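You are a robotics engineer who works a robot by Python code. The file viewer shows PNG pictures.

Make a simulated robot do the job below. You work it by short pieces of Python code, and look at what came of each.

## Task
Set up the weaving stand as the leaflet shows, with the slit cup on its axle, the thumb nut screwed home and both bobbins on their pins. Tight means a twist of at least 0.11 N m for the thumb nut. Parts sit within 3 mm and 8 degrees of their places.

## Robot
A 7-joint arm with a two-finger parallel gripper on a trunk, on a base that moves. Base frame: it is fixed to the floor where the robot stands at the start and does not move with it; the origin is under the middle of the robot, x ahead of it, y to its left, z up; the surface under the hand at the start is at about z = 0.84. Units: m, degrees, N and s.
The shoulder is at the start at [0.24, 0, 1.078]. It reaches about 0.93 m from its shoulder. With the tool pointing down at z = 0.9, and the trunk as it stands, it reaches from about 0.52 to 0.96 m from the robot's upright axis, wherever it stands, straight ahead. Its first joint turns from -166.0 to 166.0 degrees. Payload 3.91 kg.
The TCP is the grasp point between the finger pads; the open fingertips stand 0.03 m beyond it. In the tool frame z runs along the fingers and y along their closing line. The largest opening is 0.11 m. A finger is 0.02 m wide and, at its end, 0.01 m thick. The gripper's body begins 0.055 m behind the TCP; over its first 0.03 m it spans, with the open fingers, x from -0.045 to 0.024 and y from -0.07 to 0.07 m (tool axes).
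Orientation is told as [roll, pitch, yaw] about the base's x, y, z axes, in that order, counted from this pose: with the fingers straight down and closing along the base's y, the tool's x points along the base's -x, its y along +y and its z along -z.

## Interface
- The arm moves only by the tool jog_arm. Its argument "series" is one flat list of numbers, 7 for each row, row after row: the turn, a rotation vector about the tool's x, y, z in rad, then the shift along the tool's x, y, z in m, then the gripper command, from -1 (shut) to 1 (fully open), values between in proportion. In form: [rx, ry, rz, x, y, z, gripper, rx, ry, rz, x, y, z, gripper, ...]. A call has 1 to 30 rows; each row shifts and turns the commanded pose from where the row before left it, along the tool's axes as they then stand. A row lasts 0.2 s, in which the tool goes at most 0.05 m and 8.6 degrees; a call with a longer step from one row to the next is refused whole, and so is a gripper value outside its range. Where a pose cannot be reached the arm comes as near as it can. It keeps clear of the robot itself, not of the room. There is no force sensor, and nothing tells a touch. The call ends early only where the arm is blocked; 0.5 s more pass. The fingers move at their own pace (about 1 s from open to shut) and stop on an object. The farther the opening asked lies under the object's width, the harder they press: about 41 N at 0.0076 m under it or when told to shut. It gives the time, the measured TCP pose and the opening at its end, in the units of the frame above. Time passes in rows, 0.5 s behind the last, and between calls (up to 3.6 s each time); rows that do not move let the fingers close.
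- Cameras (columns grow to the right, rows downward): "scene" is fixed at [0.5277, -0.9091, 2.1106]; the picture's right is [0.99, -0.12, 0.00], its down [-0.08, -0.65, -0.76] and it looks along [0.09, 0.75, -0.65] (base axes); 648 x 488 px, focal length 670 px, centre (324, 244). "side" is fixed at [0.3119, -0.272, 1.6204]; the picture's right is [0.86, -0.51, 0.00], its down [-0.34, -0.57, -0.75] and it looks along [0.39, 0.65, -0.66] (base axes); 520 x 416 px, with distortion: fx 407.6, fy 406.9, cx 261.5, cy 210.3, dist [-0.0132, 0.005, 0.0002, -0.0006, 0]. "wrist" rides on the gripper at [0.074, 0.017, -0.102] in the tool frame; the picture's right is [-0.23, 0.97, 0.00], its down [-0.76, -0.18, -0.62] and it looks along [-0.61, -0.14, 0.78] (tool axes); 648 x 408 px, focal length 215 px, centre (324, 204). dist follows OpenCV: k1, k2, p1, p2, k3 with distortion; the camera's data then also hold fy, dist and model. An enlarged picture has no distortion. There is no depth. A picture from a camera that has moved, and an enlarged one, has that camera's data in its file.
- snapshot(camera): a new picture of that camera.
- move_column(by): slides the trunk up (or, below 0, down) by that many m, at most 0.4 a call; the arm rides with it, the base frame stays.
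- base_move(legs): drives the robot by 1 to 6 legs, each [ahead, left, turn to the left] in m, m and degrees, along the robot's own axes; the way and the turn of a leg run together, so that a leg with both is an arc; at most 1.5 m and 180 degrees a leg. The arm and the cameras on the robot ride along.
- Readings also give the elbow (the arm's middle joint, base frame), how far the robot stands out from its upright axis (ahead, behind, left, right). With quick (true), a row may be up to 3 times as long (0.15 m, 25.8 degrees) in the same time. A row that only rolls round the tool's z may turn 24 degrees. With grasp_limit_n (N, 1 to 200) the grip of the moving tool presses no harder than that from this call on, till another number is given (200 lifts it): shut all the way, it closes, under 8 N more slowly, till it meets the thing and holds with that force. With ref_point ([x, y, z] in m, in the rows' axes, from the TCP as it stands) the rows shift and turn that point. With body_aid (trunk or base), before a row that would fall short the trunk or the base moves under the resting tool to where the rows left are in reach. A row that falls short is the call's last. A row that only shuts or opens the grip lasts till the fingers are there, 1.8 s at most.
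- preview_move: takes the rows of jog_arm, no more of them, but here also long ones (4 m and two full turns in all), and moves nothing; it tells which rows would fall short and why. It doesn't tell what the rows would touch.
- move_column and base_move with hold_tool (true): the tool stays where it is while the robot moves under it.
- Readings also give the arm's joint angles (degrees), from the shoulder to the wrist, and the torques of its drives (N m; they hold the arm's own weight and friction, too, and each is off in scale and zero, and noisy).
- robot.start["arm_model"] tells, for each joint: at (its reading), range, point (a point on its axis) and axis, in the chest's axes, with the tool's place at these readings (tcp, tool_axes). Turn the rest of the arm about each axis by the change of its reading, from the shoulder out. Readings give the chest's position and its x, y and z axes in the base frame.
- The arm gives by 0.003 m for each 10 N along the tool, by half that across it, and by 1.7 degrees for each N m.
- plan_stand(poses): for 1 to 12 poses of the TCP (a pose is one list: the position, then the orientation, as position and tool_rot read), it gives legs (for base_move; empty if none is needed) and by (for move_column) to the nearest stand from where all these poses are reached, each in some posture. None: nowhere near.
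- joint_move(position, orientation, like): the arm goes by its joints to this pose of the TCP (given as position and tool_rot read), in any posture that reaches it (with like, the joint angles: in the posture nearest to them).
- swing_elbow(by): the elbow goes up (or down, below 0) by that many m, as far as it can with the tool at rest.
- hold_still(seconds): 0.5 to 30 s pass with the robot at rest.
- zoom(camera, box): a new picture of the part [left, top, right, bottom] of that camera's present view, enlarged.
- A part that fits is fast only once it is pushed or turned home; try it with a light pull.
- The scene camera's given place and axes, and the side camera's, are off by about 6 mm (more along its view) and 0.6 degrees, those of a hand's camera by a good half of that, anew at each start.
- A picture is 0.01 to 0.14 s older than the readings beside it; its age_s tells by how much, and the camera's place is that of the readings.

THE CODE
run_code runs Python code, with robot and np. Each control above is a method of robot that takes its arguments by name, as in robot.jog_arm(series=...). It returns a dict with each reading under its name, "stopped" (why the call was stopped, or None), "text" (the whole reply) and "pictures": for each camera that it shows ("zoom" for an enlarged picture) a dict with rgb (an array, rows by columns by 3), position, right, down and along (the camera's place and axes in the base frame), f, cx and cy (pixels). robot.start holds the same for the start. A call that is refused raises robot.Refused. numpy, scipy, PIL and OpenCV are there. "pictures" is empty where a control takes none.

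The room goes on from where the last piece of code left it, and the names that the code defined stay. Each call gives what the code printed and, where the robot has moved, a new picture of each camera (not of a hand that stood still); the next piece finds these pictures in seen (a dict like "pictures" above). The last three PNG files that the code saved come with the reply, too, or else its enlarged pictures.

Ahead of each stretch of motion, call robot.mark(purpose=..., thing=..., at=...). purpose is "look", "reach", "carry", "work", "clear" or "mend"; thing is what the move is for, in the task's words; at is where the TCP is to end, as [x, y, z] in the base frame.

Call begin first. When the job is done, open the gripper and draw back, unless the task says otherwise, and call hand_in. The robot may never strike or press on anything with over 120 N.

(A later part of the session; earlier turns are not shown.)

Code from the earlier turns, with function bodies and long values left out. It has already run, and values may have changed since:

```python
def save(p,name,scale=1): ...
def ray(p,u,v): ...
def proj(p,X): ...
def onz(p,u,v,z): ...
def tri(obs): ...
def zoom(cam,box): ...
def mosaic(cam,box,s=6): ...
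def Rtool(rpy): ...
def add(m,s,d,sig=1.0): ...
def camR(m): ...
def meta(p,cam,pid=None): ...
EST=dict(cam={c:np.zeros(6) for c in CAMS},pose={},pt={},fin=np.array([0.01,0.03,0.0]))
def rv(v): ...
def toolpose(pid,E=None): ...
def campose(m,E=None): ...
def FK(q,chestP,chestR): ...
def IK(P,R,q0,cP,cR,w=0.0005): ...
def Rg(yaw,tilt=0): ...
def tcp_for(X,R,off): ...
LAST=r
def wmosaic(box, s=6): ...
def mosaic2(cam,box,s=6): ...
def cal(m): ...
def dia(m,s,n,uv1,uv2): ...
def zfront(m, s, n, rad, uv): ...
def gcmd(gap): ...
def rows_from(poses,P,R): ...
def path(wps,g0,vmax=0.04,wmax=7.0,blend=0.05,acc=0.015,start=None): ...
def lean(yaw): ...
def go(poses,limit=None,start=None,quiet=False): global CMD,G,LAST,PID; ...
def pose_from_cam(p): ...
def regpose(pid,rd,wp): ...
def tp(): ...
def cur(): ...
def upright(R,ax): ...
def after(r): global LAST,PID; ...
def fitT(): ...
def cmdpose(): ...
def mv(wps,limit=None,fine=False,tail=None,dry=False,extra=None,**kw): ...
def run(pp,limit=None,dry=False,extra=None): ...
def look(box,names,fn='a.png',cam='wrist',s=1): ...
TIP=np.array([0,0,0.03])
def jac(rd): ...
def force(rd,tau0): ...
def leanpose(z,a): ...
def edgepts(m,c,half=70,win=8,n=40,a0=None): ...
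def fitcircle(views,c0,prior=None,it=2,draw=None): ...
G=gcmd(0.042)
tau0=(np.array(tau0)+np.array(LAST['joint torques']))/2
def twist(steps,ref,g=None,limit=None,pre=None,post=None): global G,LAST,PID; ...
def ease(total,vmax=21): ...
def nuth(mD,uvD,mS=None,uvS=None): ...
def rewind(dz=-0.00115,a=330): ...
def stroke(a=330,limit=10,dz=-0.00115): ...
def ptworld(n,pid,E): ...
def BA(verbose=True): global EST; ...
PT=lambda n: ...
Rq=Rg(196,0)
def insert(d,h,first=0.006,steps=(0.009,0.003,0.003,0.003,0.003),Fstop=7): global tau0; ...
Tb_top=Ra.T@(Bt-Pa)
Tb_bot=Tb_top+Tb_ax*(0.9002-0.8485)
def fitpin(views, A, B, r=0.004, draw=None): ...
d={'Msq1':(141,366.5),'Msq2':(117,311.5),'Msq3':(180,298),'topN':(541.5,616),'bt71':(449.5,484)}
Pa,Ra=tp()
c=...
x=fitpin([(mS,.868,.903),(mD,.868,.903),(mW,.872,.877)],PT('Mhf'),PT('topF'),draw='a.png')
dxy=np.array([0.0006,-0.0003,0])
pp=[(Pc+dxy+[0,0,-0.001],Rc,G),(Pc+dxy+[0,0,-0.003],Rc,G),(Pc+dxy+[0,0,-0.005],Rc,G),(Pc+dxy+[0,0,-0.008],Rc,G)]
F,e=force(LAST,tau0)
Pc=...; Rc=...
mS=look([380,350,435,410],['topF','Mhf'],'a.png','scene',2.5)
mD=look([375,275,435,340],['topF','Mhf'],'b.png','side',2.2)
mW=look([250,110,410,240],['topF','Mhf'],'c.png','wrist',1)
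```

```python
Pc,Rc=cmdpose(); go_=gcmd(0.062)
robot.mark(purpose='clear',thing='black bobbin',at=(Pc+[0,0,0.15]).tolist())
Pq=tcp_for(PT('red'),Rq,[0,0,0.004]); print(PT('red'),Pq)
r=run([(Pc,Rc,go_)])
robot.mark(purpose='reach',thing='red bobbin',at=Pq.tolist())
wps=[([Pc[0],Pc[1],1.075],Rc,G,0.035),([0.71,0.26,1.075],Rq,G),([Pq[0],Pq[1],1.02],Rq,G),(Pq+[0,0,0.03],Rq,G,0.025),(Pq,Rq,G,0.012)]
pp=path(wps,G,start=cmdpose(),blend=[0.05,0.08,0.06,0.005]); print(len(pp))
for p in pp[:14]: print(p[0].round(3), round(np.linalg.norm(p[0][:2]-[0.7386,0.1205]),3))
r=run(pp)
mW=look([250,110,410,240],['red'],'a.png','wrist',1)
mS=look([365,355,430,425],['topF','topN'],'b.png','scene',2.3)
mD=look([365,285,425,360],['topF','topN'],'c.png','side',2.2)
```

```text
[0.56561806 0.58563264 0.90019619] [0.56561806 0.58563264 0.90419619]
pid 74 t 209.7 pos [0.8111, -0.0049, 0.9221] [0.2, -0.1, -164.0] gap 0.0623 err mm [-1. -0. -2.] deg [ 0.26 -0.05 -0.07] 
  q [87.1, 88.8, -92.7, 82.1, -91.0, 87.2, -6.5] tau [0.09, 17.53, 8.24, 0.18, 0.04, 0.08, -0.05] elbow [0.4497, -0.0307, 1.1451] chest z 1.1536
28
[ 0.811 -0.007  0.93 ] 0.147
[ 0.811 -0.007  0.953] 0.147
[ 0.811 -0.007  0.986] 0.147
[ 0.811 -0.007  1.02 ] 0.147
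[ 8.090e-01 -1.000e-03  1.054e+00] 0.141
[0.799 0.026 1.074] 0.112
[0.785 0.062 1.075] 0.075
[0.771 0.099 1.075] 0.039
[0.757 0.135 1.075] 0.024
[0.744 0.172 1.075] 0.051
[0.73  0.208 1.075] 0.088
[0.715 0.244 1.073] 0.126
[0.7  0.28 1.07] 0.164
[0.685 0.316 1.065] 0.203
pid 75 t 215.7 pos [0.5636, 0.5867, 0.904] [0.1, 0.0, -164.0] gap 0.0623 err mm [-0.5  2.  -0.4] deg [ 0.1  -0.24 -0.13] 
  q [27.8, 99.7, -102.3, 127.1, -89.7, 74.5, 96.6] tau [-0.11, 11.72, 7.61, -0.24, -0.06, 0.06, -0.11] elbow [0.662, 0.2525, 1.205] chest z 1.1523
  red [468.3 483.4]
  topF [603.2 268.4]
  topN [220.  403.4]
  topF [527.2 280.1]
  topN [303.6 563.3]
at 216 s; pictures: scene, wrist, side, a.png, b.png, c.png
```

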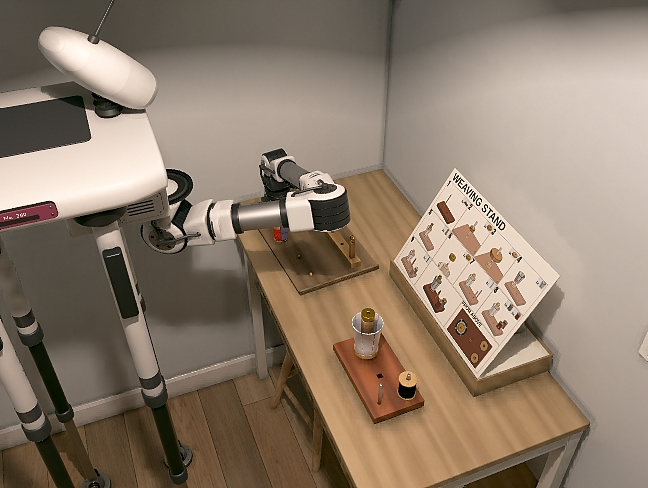

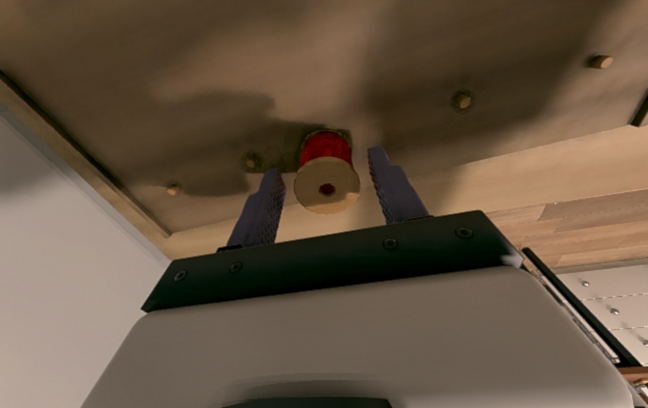

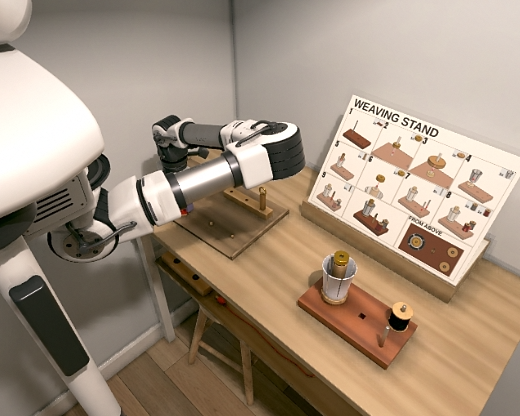

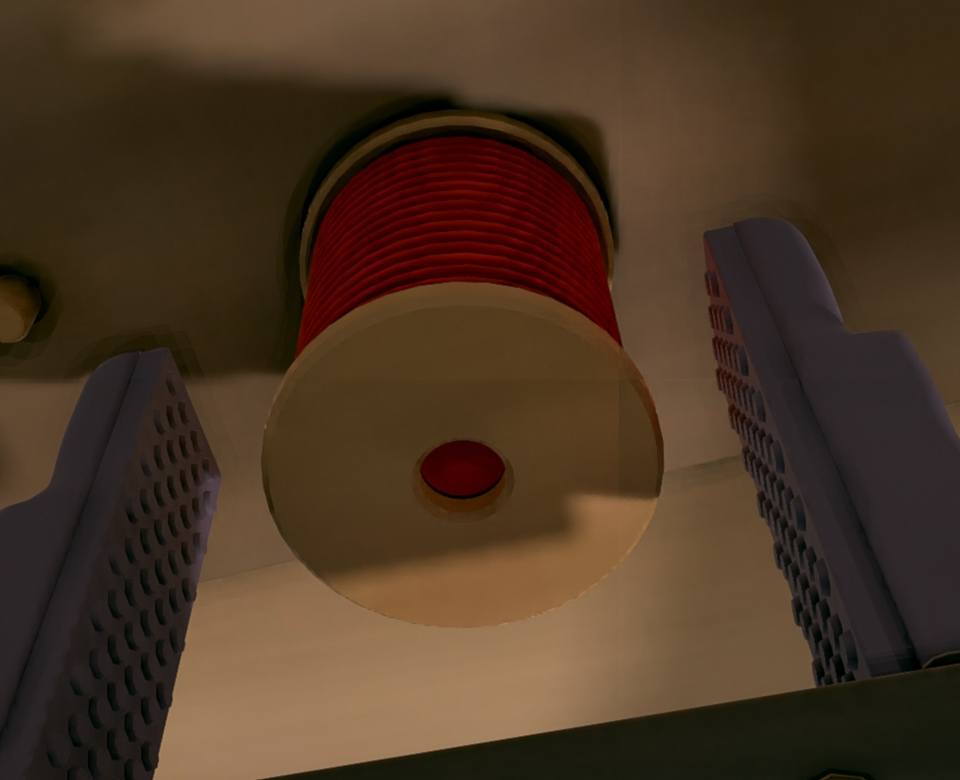

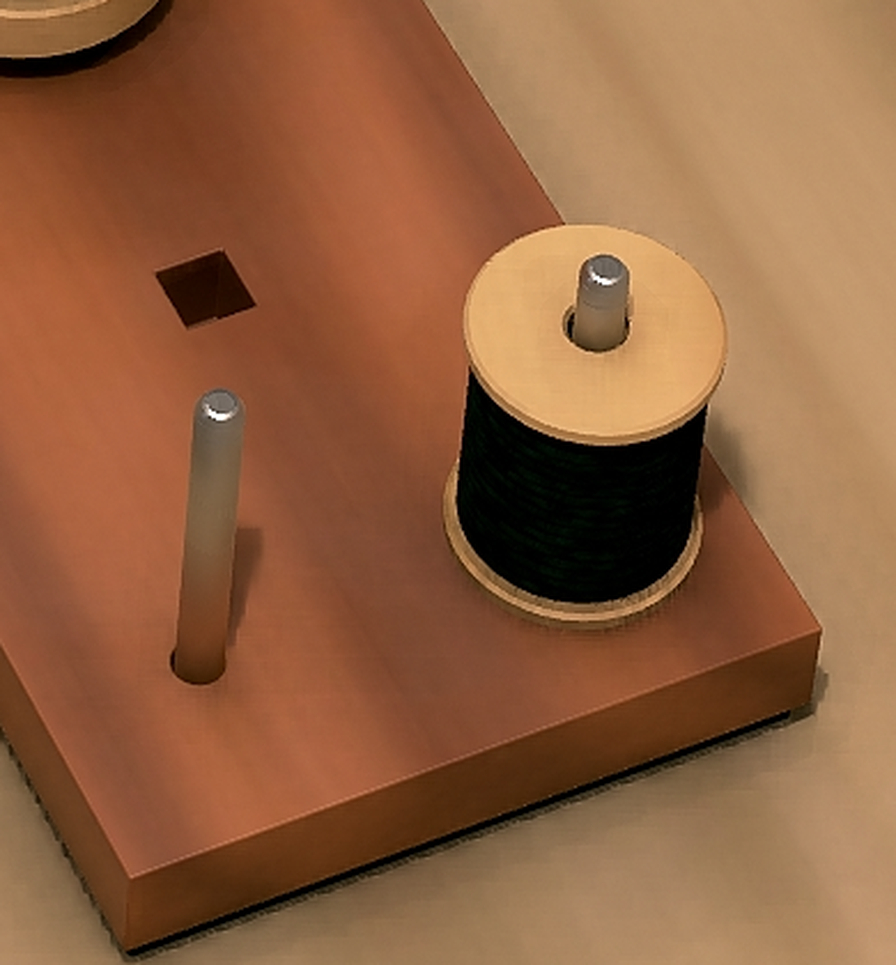

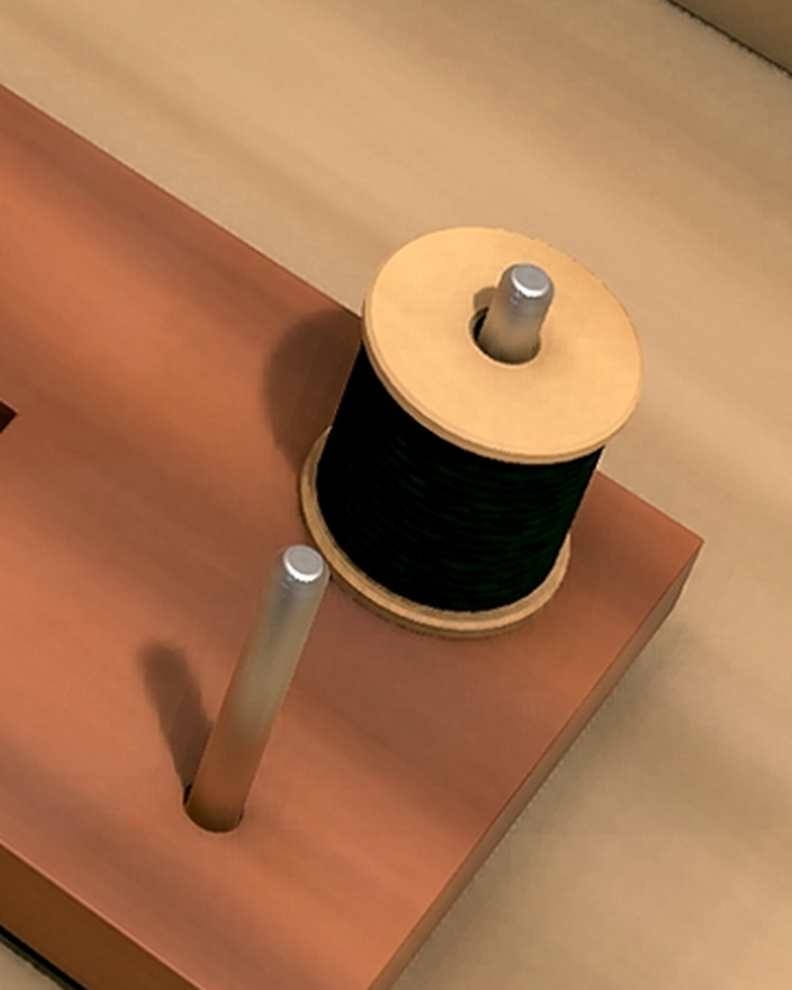

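```python
Pc,Rc=cmdpose()
r=run([(Pc,Rc,gcmd(0.036))],limit=15)
mW=look([250,110,410,240],['red'],'a.png','wrist',1)
```

```text
pid 76 t 218.0 pos [0.5635, 0.587, 0.9041] [0.1, 0.1, -164.0] gap 0.0411 err mm [-0.6  2.2 -0.3] deg [ 0.09 -0.27 -0.12] 
  q [27.7, 99.7, -102.3, 127.0, -89.7, 74.5, 96.6] tau [0.34, 12.59, 7.18, 0.11, -0.07, 0.04, -0.01] elbow [0.664, 0.2535, 1.2056] chest z 1.1523
  red [470.9 482.4]
at 218 s; pictures: scene, wrist, side, a.png
```

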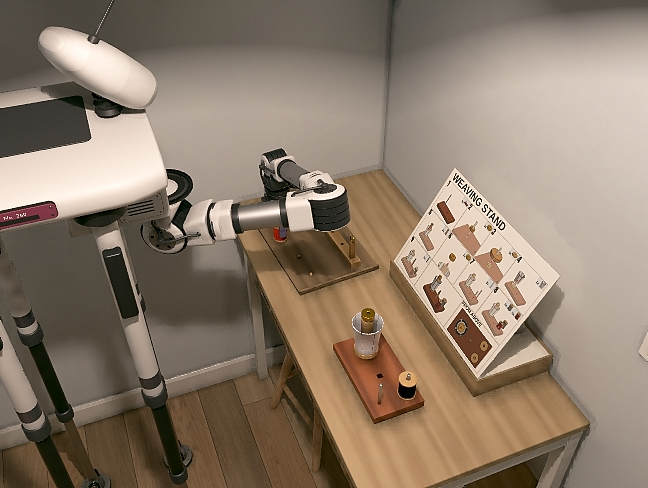

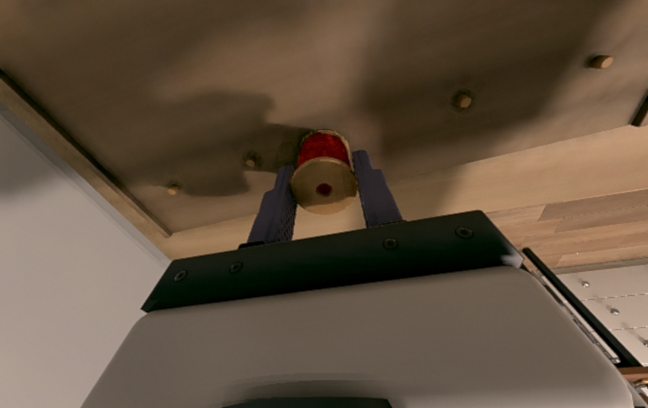

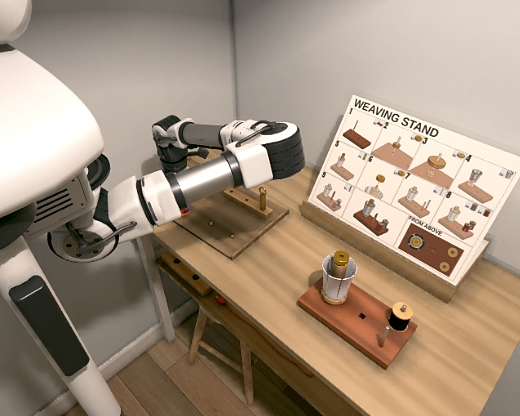

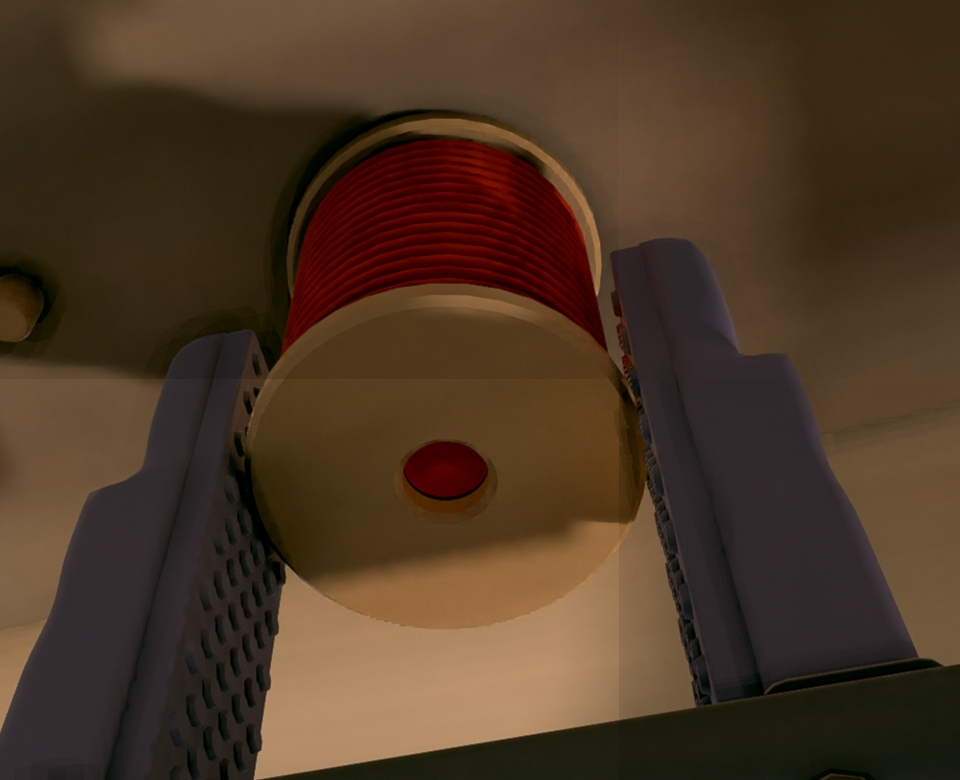

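```python
Pa,Ra=tp(); Pc,Rc=cmdpose()
Bt=onz(cal(mW),446,480,0.9002); Tb_top=Ra.T@(Bt-Pa); Tb_ax=Ra.T@np.array([0,0,-1.]); Tb_bot=Tb_top+Tb_ax*0.0517; print(Tb_top,Tb_bot)
Ph=tcp_for(PT('topN')+[0,0,0.007],Ra,Tb_bot)+[0.0,0.0014,0]; print(Ph)
robot.mark(purpose='carry',thing='red bobbin',at=(Ph-[0,0,0.0735]).tolist())
wps=[(Pc+[0,0,0.11],Rc,G,0.03),([0.66,0.27,1.10],Rc,G),([Ph[0],Ph[1],1.105],Rc,G),(Ph,Rc,G,0.025)]
pp=path(wps,G,start=cmdpose(),blend=[0.06,0.08,0.06]); print(len(pp))
print([(round(p[0][2],3), round(np.linalg.norm(p[0][:2]-[0.7386,0.1205]),3)) for p in pp[10:]])
r=run(pp)
mS=look([358,350,412,415],['topN'],'a.png','scene',2.5)
mD=look([368,278,425,355],['topN'],'b.png','side',2.2)
mW=look([250,70,410,230],['topF','topN','Mhn','Msq1','Msq2','Msq3','Msq4','McFR'],'c.png','wrist',1)
```

```text
[ 0.00079324 -0.00014357  0.00371038] [ 0.00053574 -0.00013652  0.05540974]
[ 0.74468333 -0.02486943  0.99458157]
26
[(np.float64(1.078), np.float64(0.251)), (np.float64(1.087), np.float64(0.214)), (np.float64(1.094), np.float64(0.176)), (np.float64(1.099), np.float64(0.139)), (np.float64(1.101), np.float64(0.102)), (np.float64(1.102), np.float64(0.067)), (np.float64(1.102), np.float64(0.039)), (np.float64(1.103), np.float64(0.039)), (np.float64(1.104), np.float64(0.067)), (np.float64(1.103), np.float64(0.103)), (np.float64(1.092), np.float64(0.13)), (np.float64(1.072), np.float64(0.143)), (np.float64(1.048), np.float64(0.145)), (np.float64(1.024), np.float64(0.145)), (np.float64(1.003), np.float64(0.145)), (np.float64(0.995), np.float64(0.145))]
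pid 77 t 223.6 pos [0.7445, -0.0244, 0.9922] [-0.1, 0.1, -163.9] gap 0.0411 err mm [ 1.9 -1.4 -2.8] deg [ 0.31 -0.05 -0.1 ] 
  q [98.1, 95.2, -88.4, 92.9, -84.6, 91.3, -6.7] tau [1.14, 16.12, 8.72, -0.16, 0.0, -0.05, -0.03] elbow [0.385, -0.0494, 1.1845] chest z 1.152
  topN [344.2 513.5]
  topN [264.  655.7]
  topF [296.8 -68.6]
  topN [445.1 501.3]
  Mhn [444.7 338.6]
  Msq1 [ -0.5 279.6]
  Msq2 [-33.3 203. ]
  Msq3 [ 37.4 184.3]
  Msq4 [ 68.6 262.3]
  McFR [ 522.4 -434. ]
at 224 s; pictures: scene, wrist, side, a.png, b.png, c.png
```

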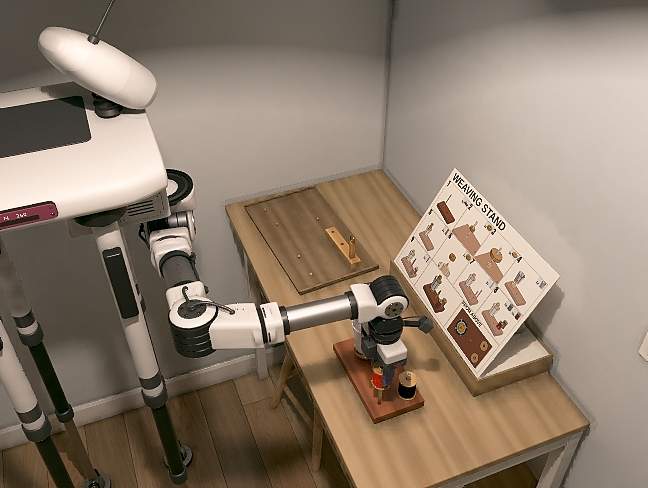

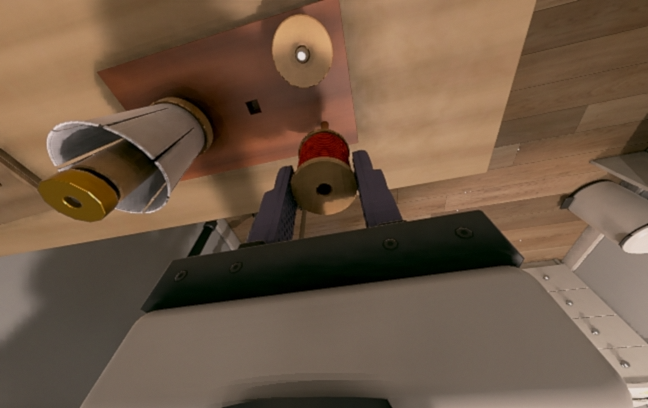

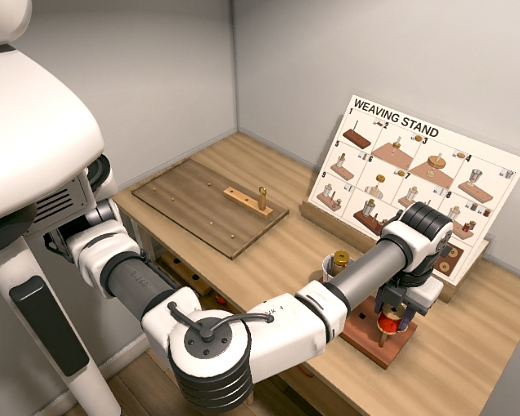

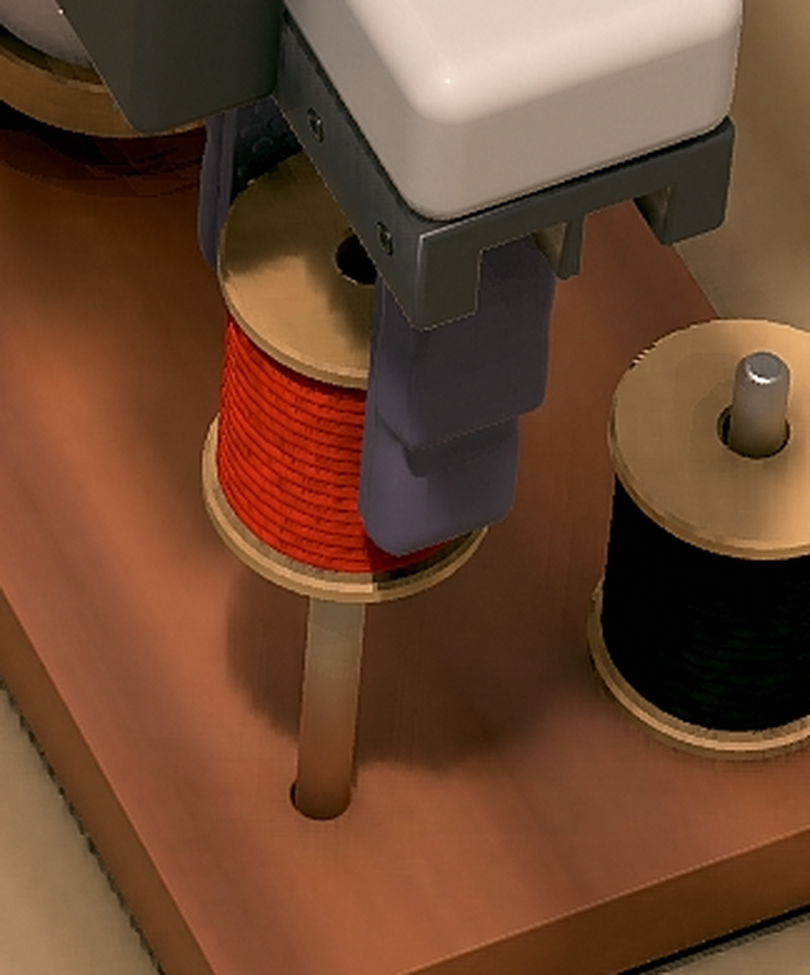

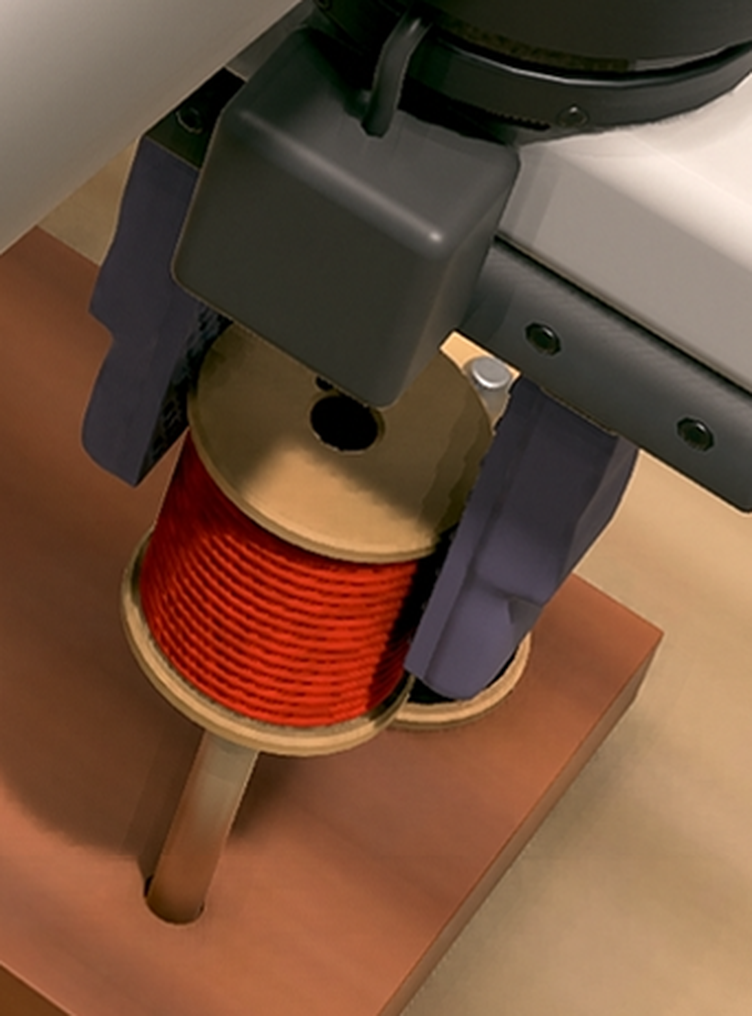

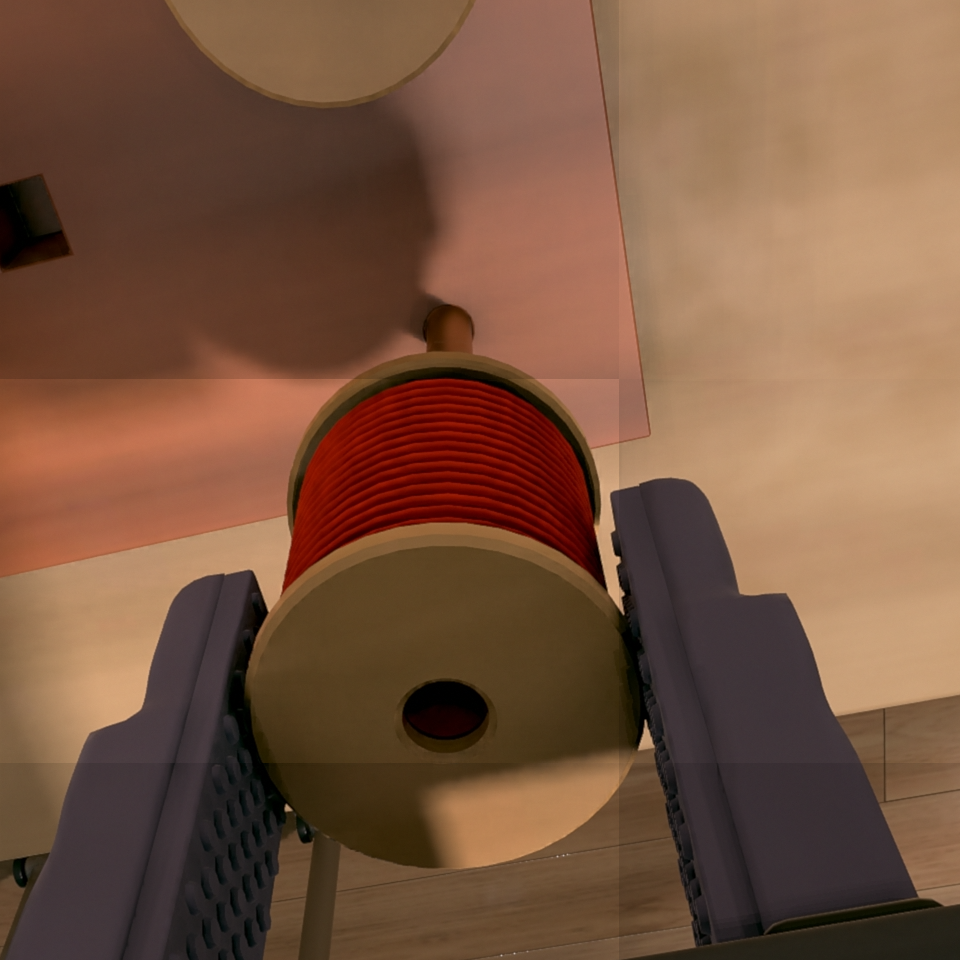

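```python
d={'Msq3':(41.5,174.5),'Msq4':(73.5,254.5),'Msq1':(2,271),'McNR':(650.5,435),'Mhn':(448.5,327),'bt77':(446,718.5)}
Pa,Ra=tp(); EST['pt']['bt77']=Pa+Ra@Tb_top
print(proj(cal(mW),PT('McNR')))
add(mW,1,d,1.5); add(mS,2.5,{'bt77':(367,256)},2.0); add(mD,2.2,{'bt77':(344.5,420.5)},1.0)
BA(['bt77','topN','Mhn'])
Pa,Ra=tp(); print('pred top',Pa+Ra@Tb_top,'pred bot',Pa+Ra@Tb_bot)
c=fitcircle([(mS,60,4),(mD,60,4),(mW,55,6)],list(PT('bt77')-[0,0,0.0523])+[0.0204],prior=lambda c:[(c[3]-0.0204)/0.0003],draw='b.png')
x=fitpin([(mS,.868,.905),(mD,.868,.905),(mW,.872,.877)],PT('Mhn'),PT('topN'),draw='a.png')
print('bore - pin top mm',(c[:2]-x[2:4])*1000,(c[:3]-PT('topN'))*1000,(PT('bt77')-PT('topN'))*1000,' pin top - hole',(x[2:4]-PT('Mhn')[:2])*1000)
print('actual-cmd',(tp()[0]-cmdpose()[0])*1000)
```

```text
[645.89774733 442.28079541]
rms 0.49 pose 77 [-1.24  0.77  0.52]
bt77 [ 0.7462 -0.025   0.9886]
topN [ 0.7455 -0.026   0.9321]
Mhn [ 0.7454 -0.026   0.865 ]
pred top [ 0.74605782 -0.02508273  0.9885905 ] pred bot [ 0.74584195 -0.02492095  0.93689121]
circle [ 0.746  -0.0249  0.9368  0.0204] med res 0.4 [40, 40, 40]
pin [ 0.7456 -0.026   0.7457 -0.0259  0.004 ] med 0.25
bore - pin top mm [0.36040238 0.95943569] [0.49052991 1.08424436 4.66826081] [ 0.68844712  0.97487067 56.51254293]  pin top - hole [0.29867402 0.09916506]
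actual-cmd [ 0.61645795 -0.56762231 -2.21865176]
at 224 s; pictures: b.png, a.png
```

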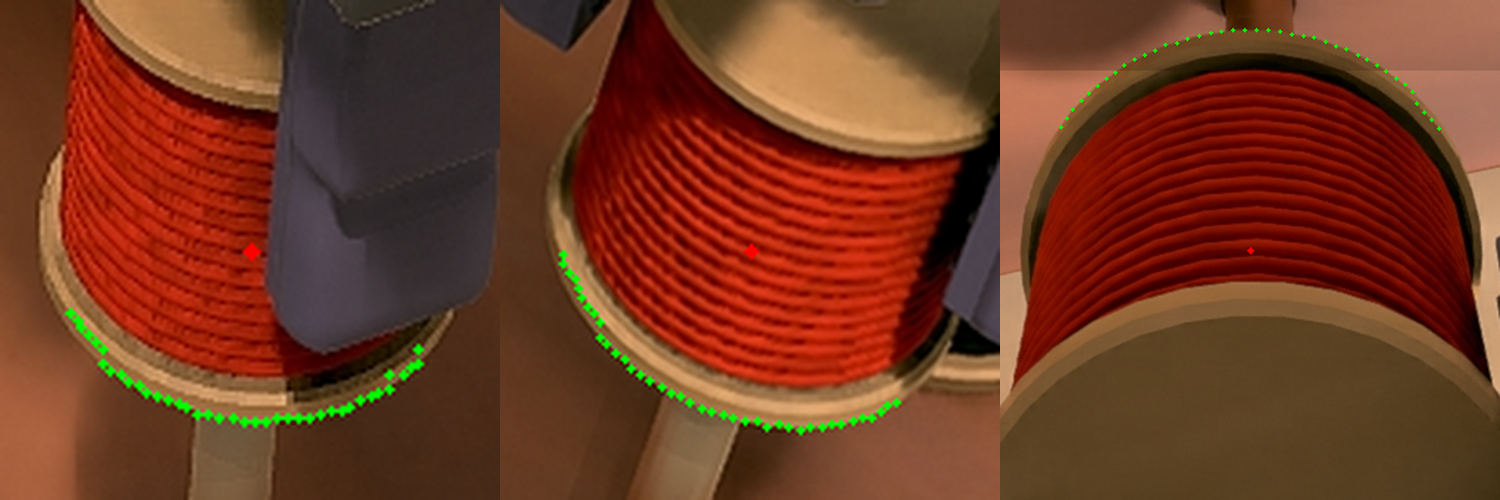

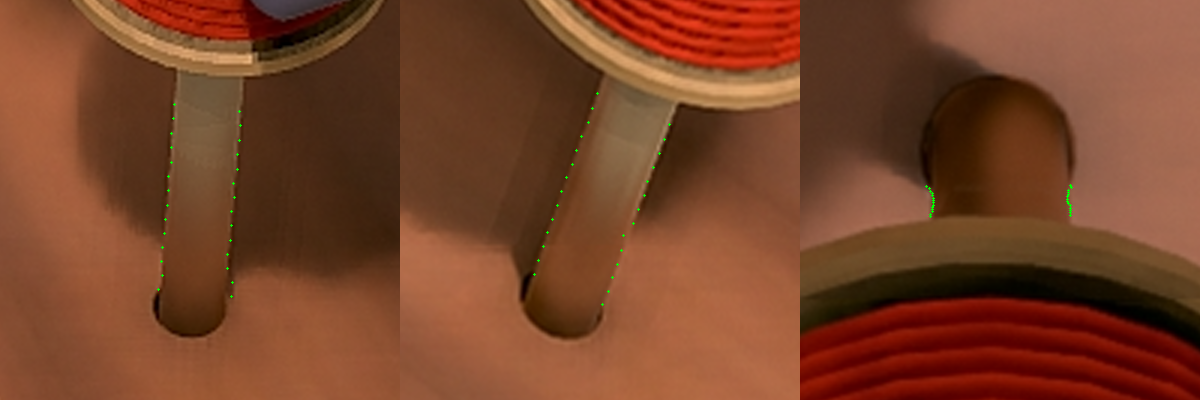

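```python
tau0=LAST['joint torques']
Pc,Rc=cmdpose(); dxy=np.array([-0.0004,-0.0009,0])
pp=[(Pc+dxy*.6+[0,0,-0.001],Rc,G),(Pc+dxy+[0,0,-0.003],Rc,G),(Pc+dxy+[0,0,-0.005],Rc,G),(Pc+dxy+[0,0,-0.0075],Rc,G),(Pc+dxy+[0,0,-0.010],Rc,G)]
r=run(pp); F,e=force(LAST,tau0); print(F,e)
if F[2]<4:
    Pc,Rc=cmdpose(); rem=0.0047+0.0671-0.010+0.0005; print('remaining',rem)
    r=mv([(Pc+[0,0,-rem+0.008],Rc,G,0.010),(Pc+[0,0,-rem],Rc,G,0.004)],blend=0.002,acc=0.004)
    print(force(LAST,tau0))
mS=look([358,360,422,425],['topN','Mhn'],'a.png','scene',2.3)
mD=look([362,290,425,360],['topN','Mhn'],'b.png','side',2.2)
mW=look([250,110,410,240],['topN','Mhn'],'c.png','wrist',1)
```

```text
pid 78 t 224.9 pos [0.7427, -0.0258, 0.983] [-0.2, 0.0, -164.0] gap 0.0411 err mm [-1.3 -1.4 -1.1] deg [ 0.27  0.01 -0.01] 
  q [98.5, 94.6, -89.0, 93.2, -85.2, 90.7, -6.8] tau [0.97, 15.68, 8.87, 0.09, -0.13, -0.07, -0.01] elbow [0.3822, -0.05, 1.1845] chest z 1.152
[-0.3  0.2  0.5] [-0.17 -0.3   0.3   0.32 -0.07  0.03  0.02]
remaining 0.0623
pid 79 t 227.2 pos [0.7423, -0.0255, 0.9209] [-0.1, 0.1, -164.0] gap 0.0411 err mm [-0.6 -1.9 -1.9] deg [ 0.21 -0.02 -0.15] 
  q [98.3, 90.3, -94.0, 93.4, -89.8, 85.9, -6.5] tau [0.42, 15.49, 8.17, 0.01, -0.02, -0.02, -0.14] elbow [0.3838, -0.0521, 1.1476] chest z 1.152
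(array([-0.1, -0.3,  1.5]), array([-0.56, -0.  ,  0.01,  0.05, -0.09,  0.06, -0.11]))
  topN [316.6 334.4]
  Mhn [294.8 593.9]
  topN [343.1 497.2]
  Mhn [253.1 740.7]
  topN [432.7 564. ]
  Mhn [434.9 255.5]
at 227 s; pictures: scene, wrist, side, a.png, b.png, c.png
```

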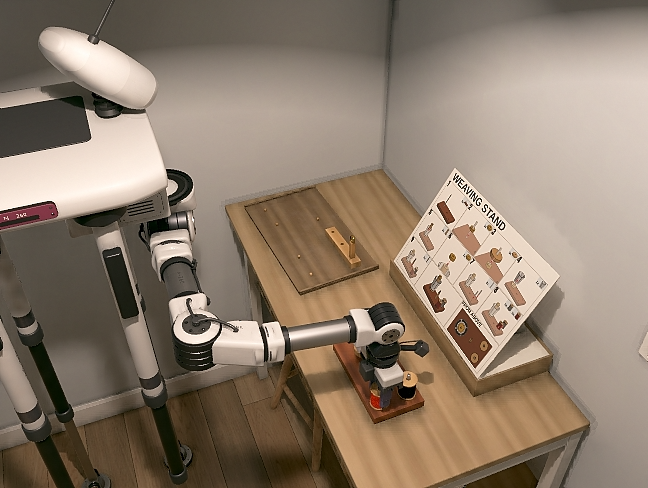

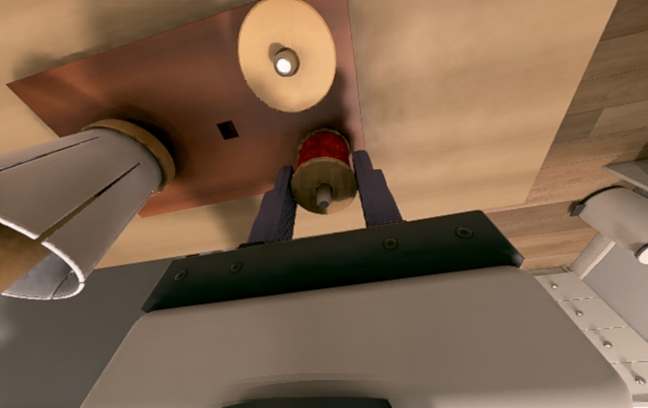

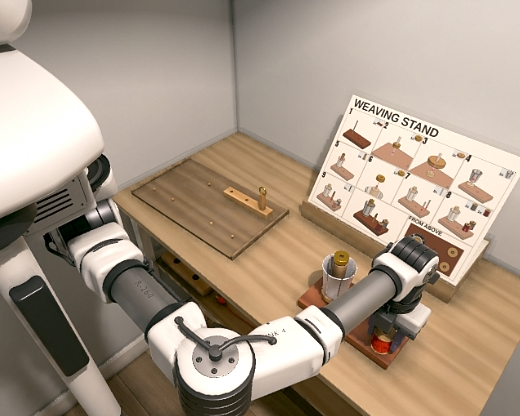

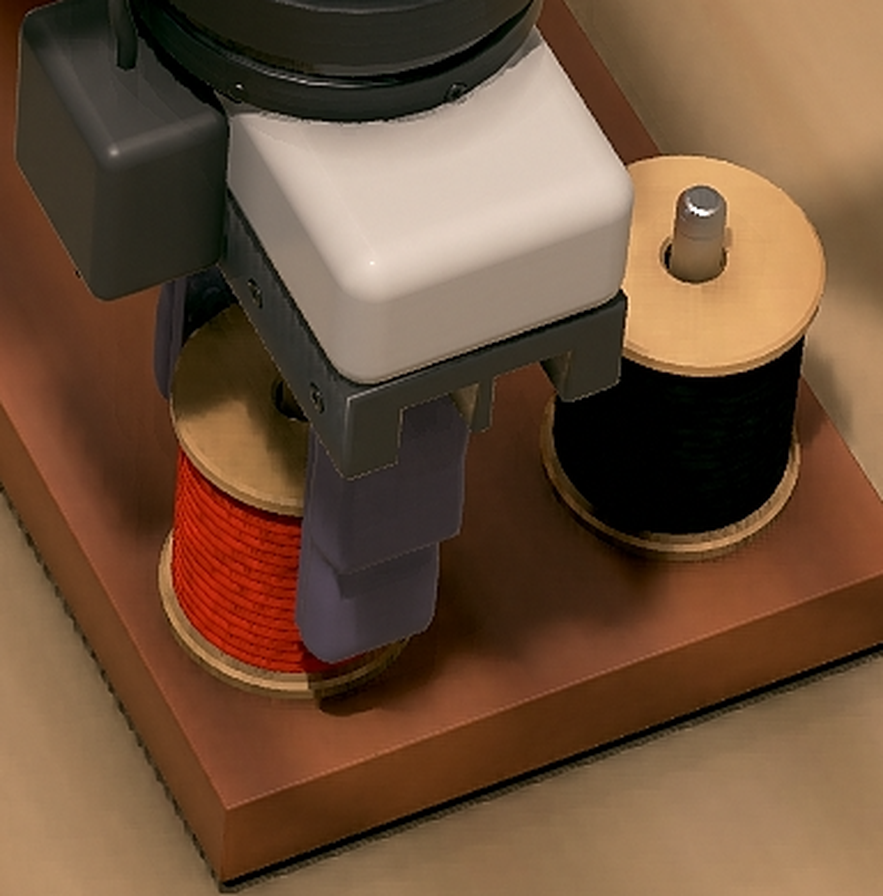

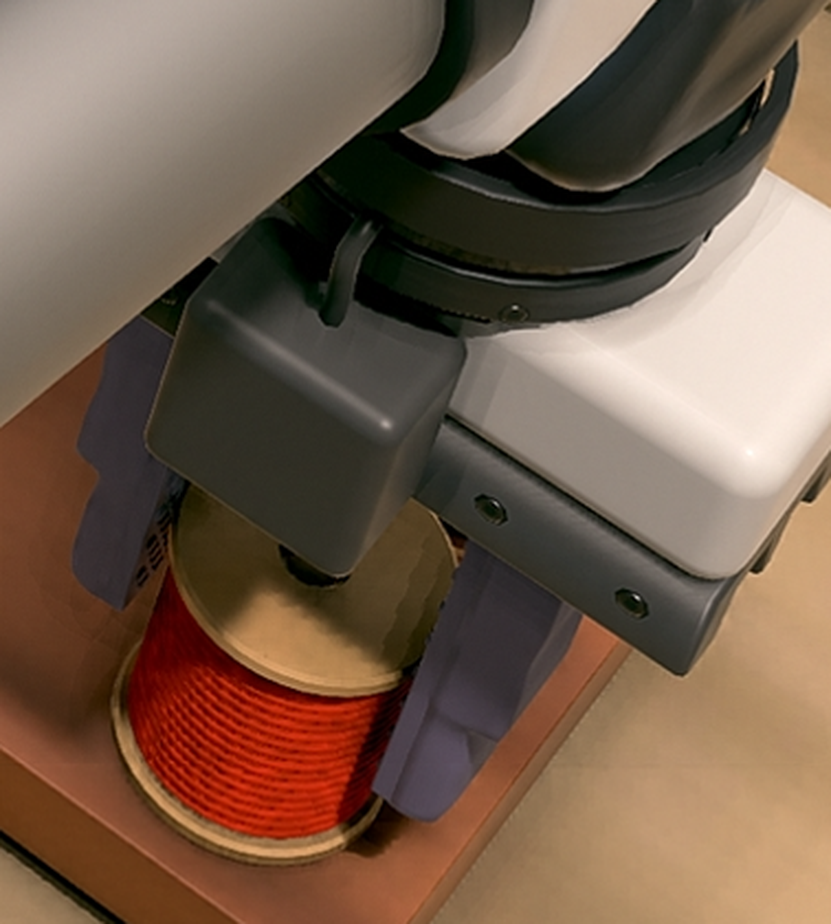

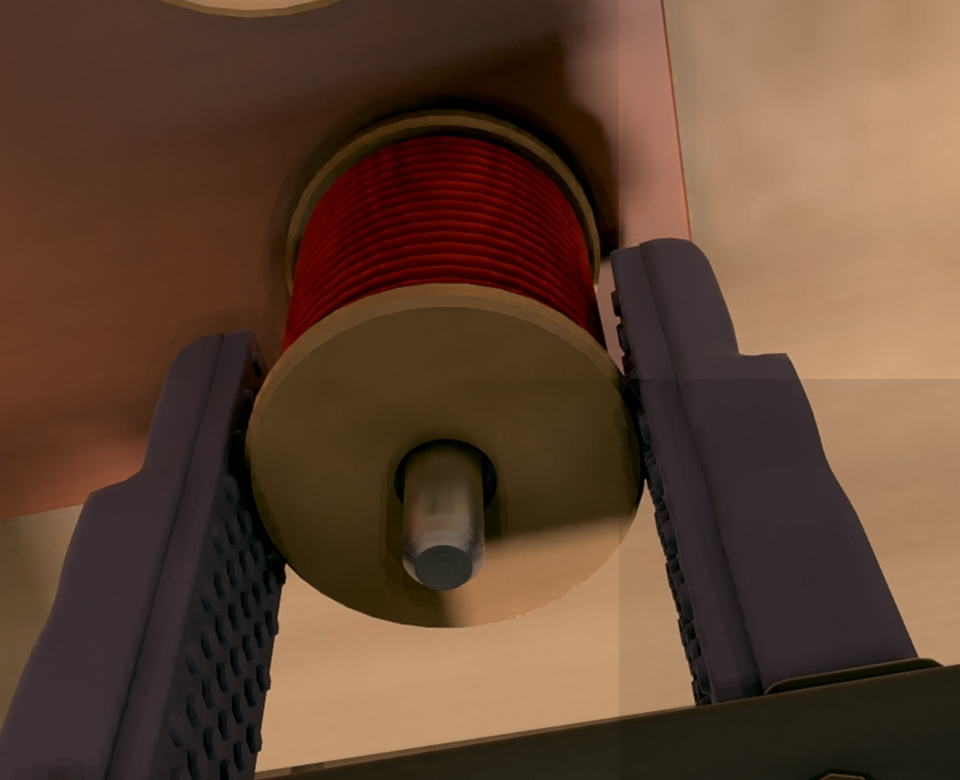

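```python
nm=['postNL','postFL','postFR','postNR']
for n in nm: print(n,PT(n).round(4))
pS=look([338,230,368,268],nm,'a.png','scene',4)
pD=look([248,180,278,216],nm,'b.png','side',4)
pL=look([318,195,365,235],[],'c.png','side',3.5)
```

```text
postNL [0.7472 0.4638 0.9213]
postFL [0.7582 0.4674 0.9213]
postFR [0.7622 0.4563 0.9213]
postNR [0.7511 0.4525 0.9213]
  postNL [273.8 276.3]
  postFL [365.7 248.1]
  postFR [415.  309.1]
  postNR [322.1 338.2]
  postNL [280.  339.7]
  postFL [346.9 291.2]
  postFR [427.4 333.1]
  postNR [360.4 382.9]
at 227 s; pictures: a.png, b.png, c.png
```

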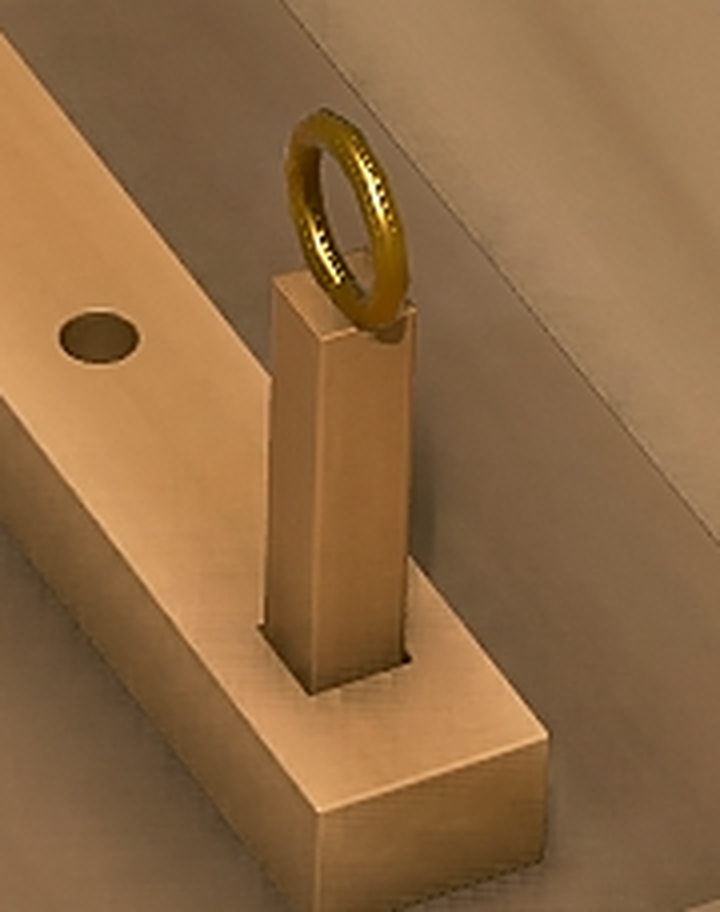

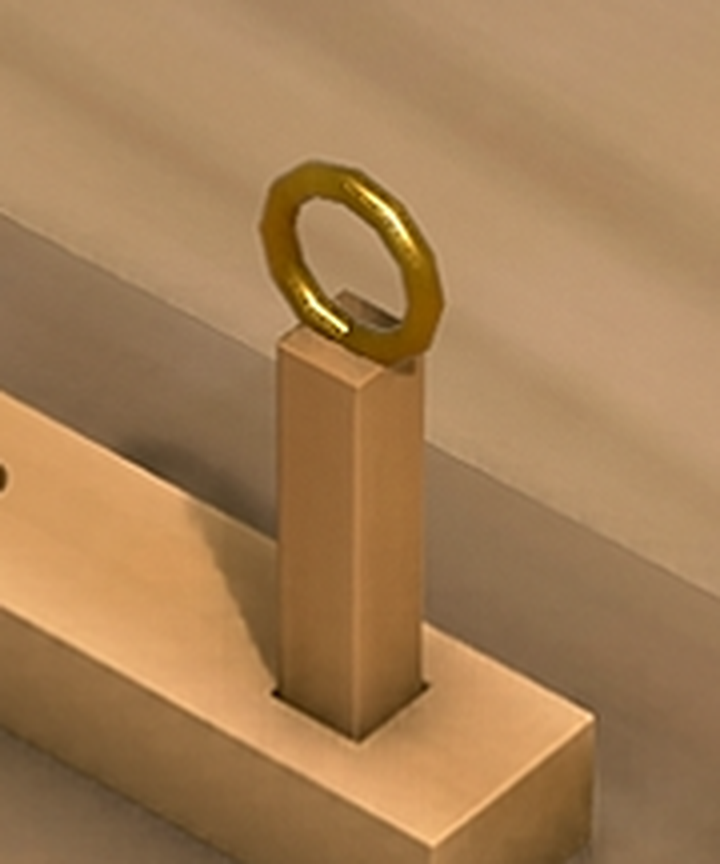

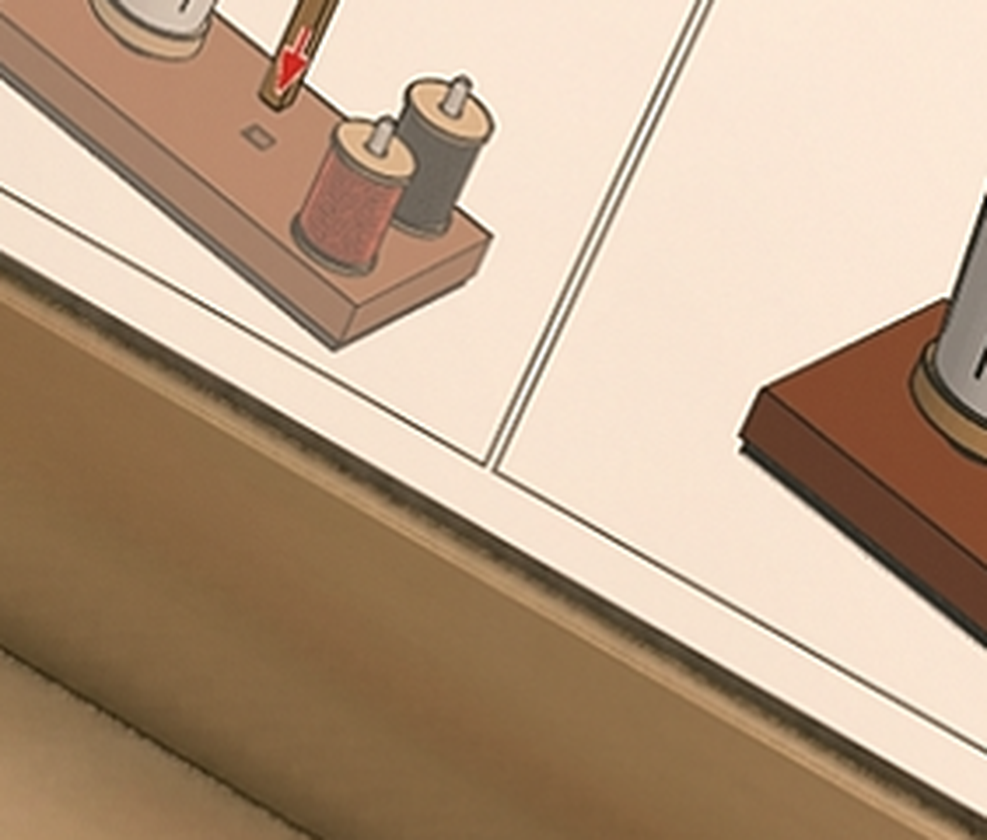

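```python
Pa,Ra=tp()
for nm_,(a,b) in {'plate bottom corner':((353,480),(683,677)),'plate top corner':((351,400),(715,603)),'white hl':((372,263),(748,453))}.items():
    X=tri([(cal(mS),a[0]/2.3,a[1]/2.3),(cal(mD),b[0]/2.2,b[1]/2.2)]); X=X[0] if isinstance(X,tuple) else X
    print(nm_,(Ra.T@(X-Pa)).round(4))
w1=look([130,240,260,330],[],'a.png','wrist',1); w2=look([440,195,560,285],[],'b.png','wrist',1)
S=np.mean([PT('Msq%d'%i) for i in (1,2,3,4)],0); print(S,[PT('Msq%d'%i).round(4) for i in (1,2,3,4)])
print([n for n in EST['pt'] if 'ax' in n.lower() or 'nut' in n.lower()])
```

```text
plate bottom corner [-0.0209  0.0535 -0.0548]
plate top corner [-0.0224  0.0534 -0.0747]
white hl [-0.0182  0.0489 -0.0997]
[0.75963947 0.04789202 0.86503743] [array([0.7517, 0.0524, 0.8651]), array([0.764 , 0.0558, 0.865 ]), array([0.7676, 0.0435, 0.865 ]), array([0.7552, 0.0399, 0.8651])]
['Tnut', 'axbase', 'axtop', 'nut']
at 227 s; pictures: a.png, b.png
```

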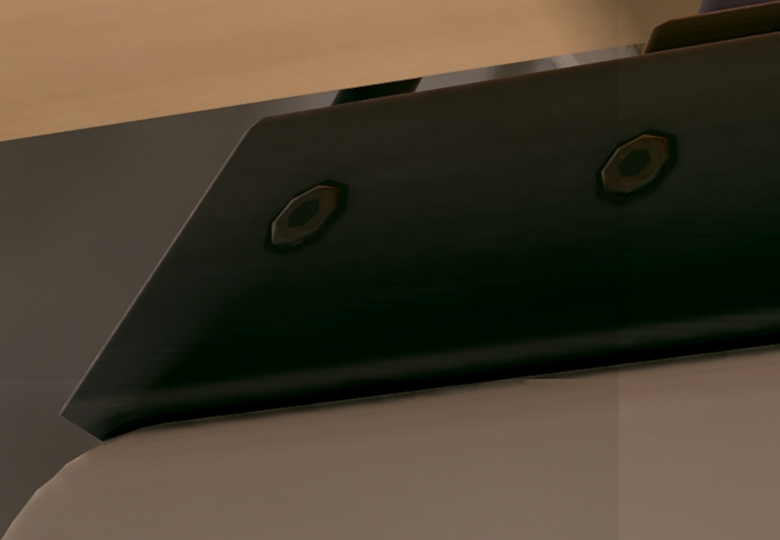

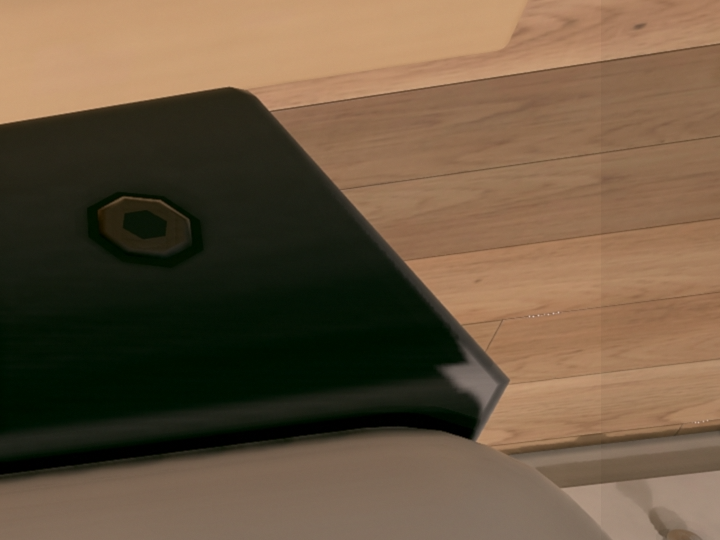

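```python
Pc,Rc=cmdpose()
Cp=np.mean([PT(n) for n in nm],0); Rp=Rg(289,0)
Pp=tcp_for(Cp-[0,0,0.013],Rp,TIP); print(Cp,Pp)
gp=gcmd(0.036); go_=gcmd(0.060)
wps=[([Pc[0],Pc[1],1.075],Rc,go_,0.035),([Pp[0],Pp[1],1.075],Rp,go_),(Pp+[0,0,0.028],Rp,go_,0.025)]
pp=path(wps,go_,start=(Pc,Rc),blend=[0.05,0.07]); print(len(pp))
pp=[(p,R,go_ if i<7 else gp) for i,(p,R,g) in enumerate(pp)]
print([(round(p[0][2],3), round(np.linalg.norm(p[0][:2]-[0.7386,0.1205]),3)) for p in pp])
run(pp,dry=True,extra=[(Pp,Rp,gp)])
```

```text
[0.75467762 0.4599721  0.92129939] [0.75467762 0.4599721  0.93829939]
23
[(np.float64(0.93), np.float64(0.146)), (np.float64(0.953), np.float64(0.146)), (np.float64(0.987), np.float64(0.146)), (np.float64(1.022), np.float64(0.146)), (np.float64(1.056), np.float64(0.14)), (np.float64(1.074), np.float64(0.11)), (np.float64(1.075), np.float64(0.074)), (np.float64(1.075), np.float64(0.038)), (np.float64(1.075), np.float64(0.009)), (np.float64(1.075), np.float64(0.036)), (np.float64(1.075), np.float64(0.072)), (np.float64(1.075), np.float64(0.108)), (np.float64(1.075), np.float64(0.144)), (np.float64(1.075), np.float64(0.18)), (np.float64(1.075), np.float64(0.216)), (np.float64(1.075), np.float64(0.252)), (np.float64(1.074), np.float64(0.288)), (np.float64(1.064), np.float64(0.32)), (np.float64(1.045), np.float64(0.335)), (np.float64(1.021), np.float64(0.34)), (np.float64(0.997), np.float64(0.34)), (np.float64(0.975), np.float64(0.34)), (np.float64(0.966), np.float64(0.34))]
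23 every row is in reach
at 227 s; pictures: scene, wrist, side
```

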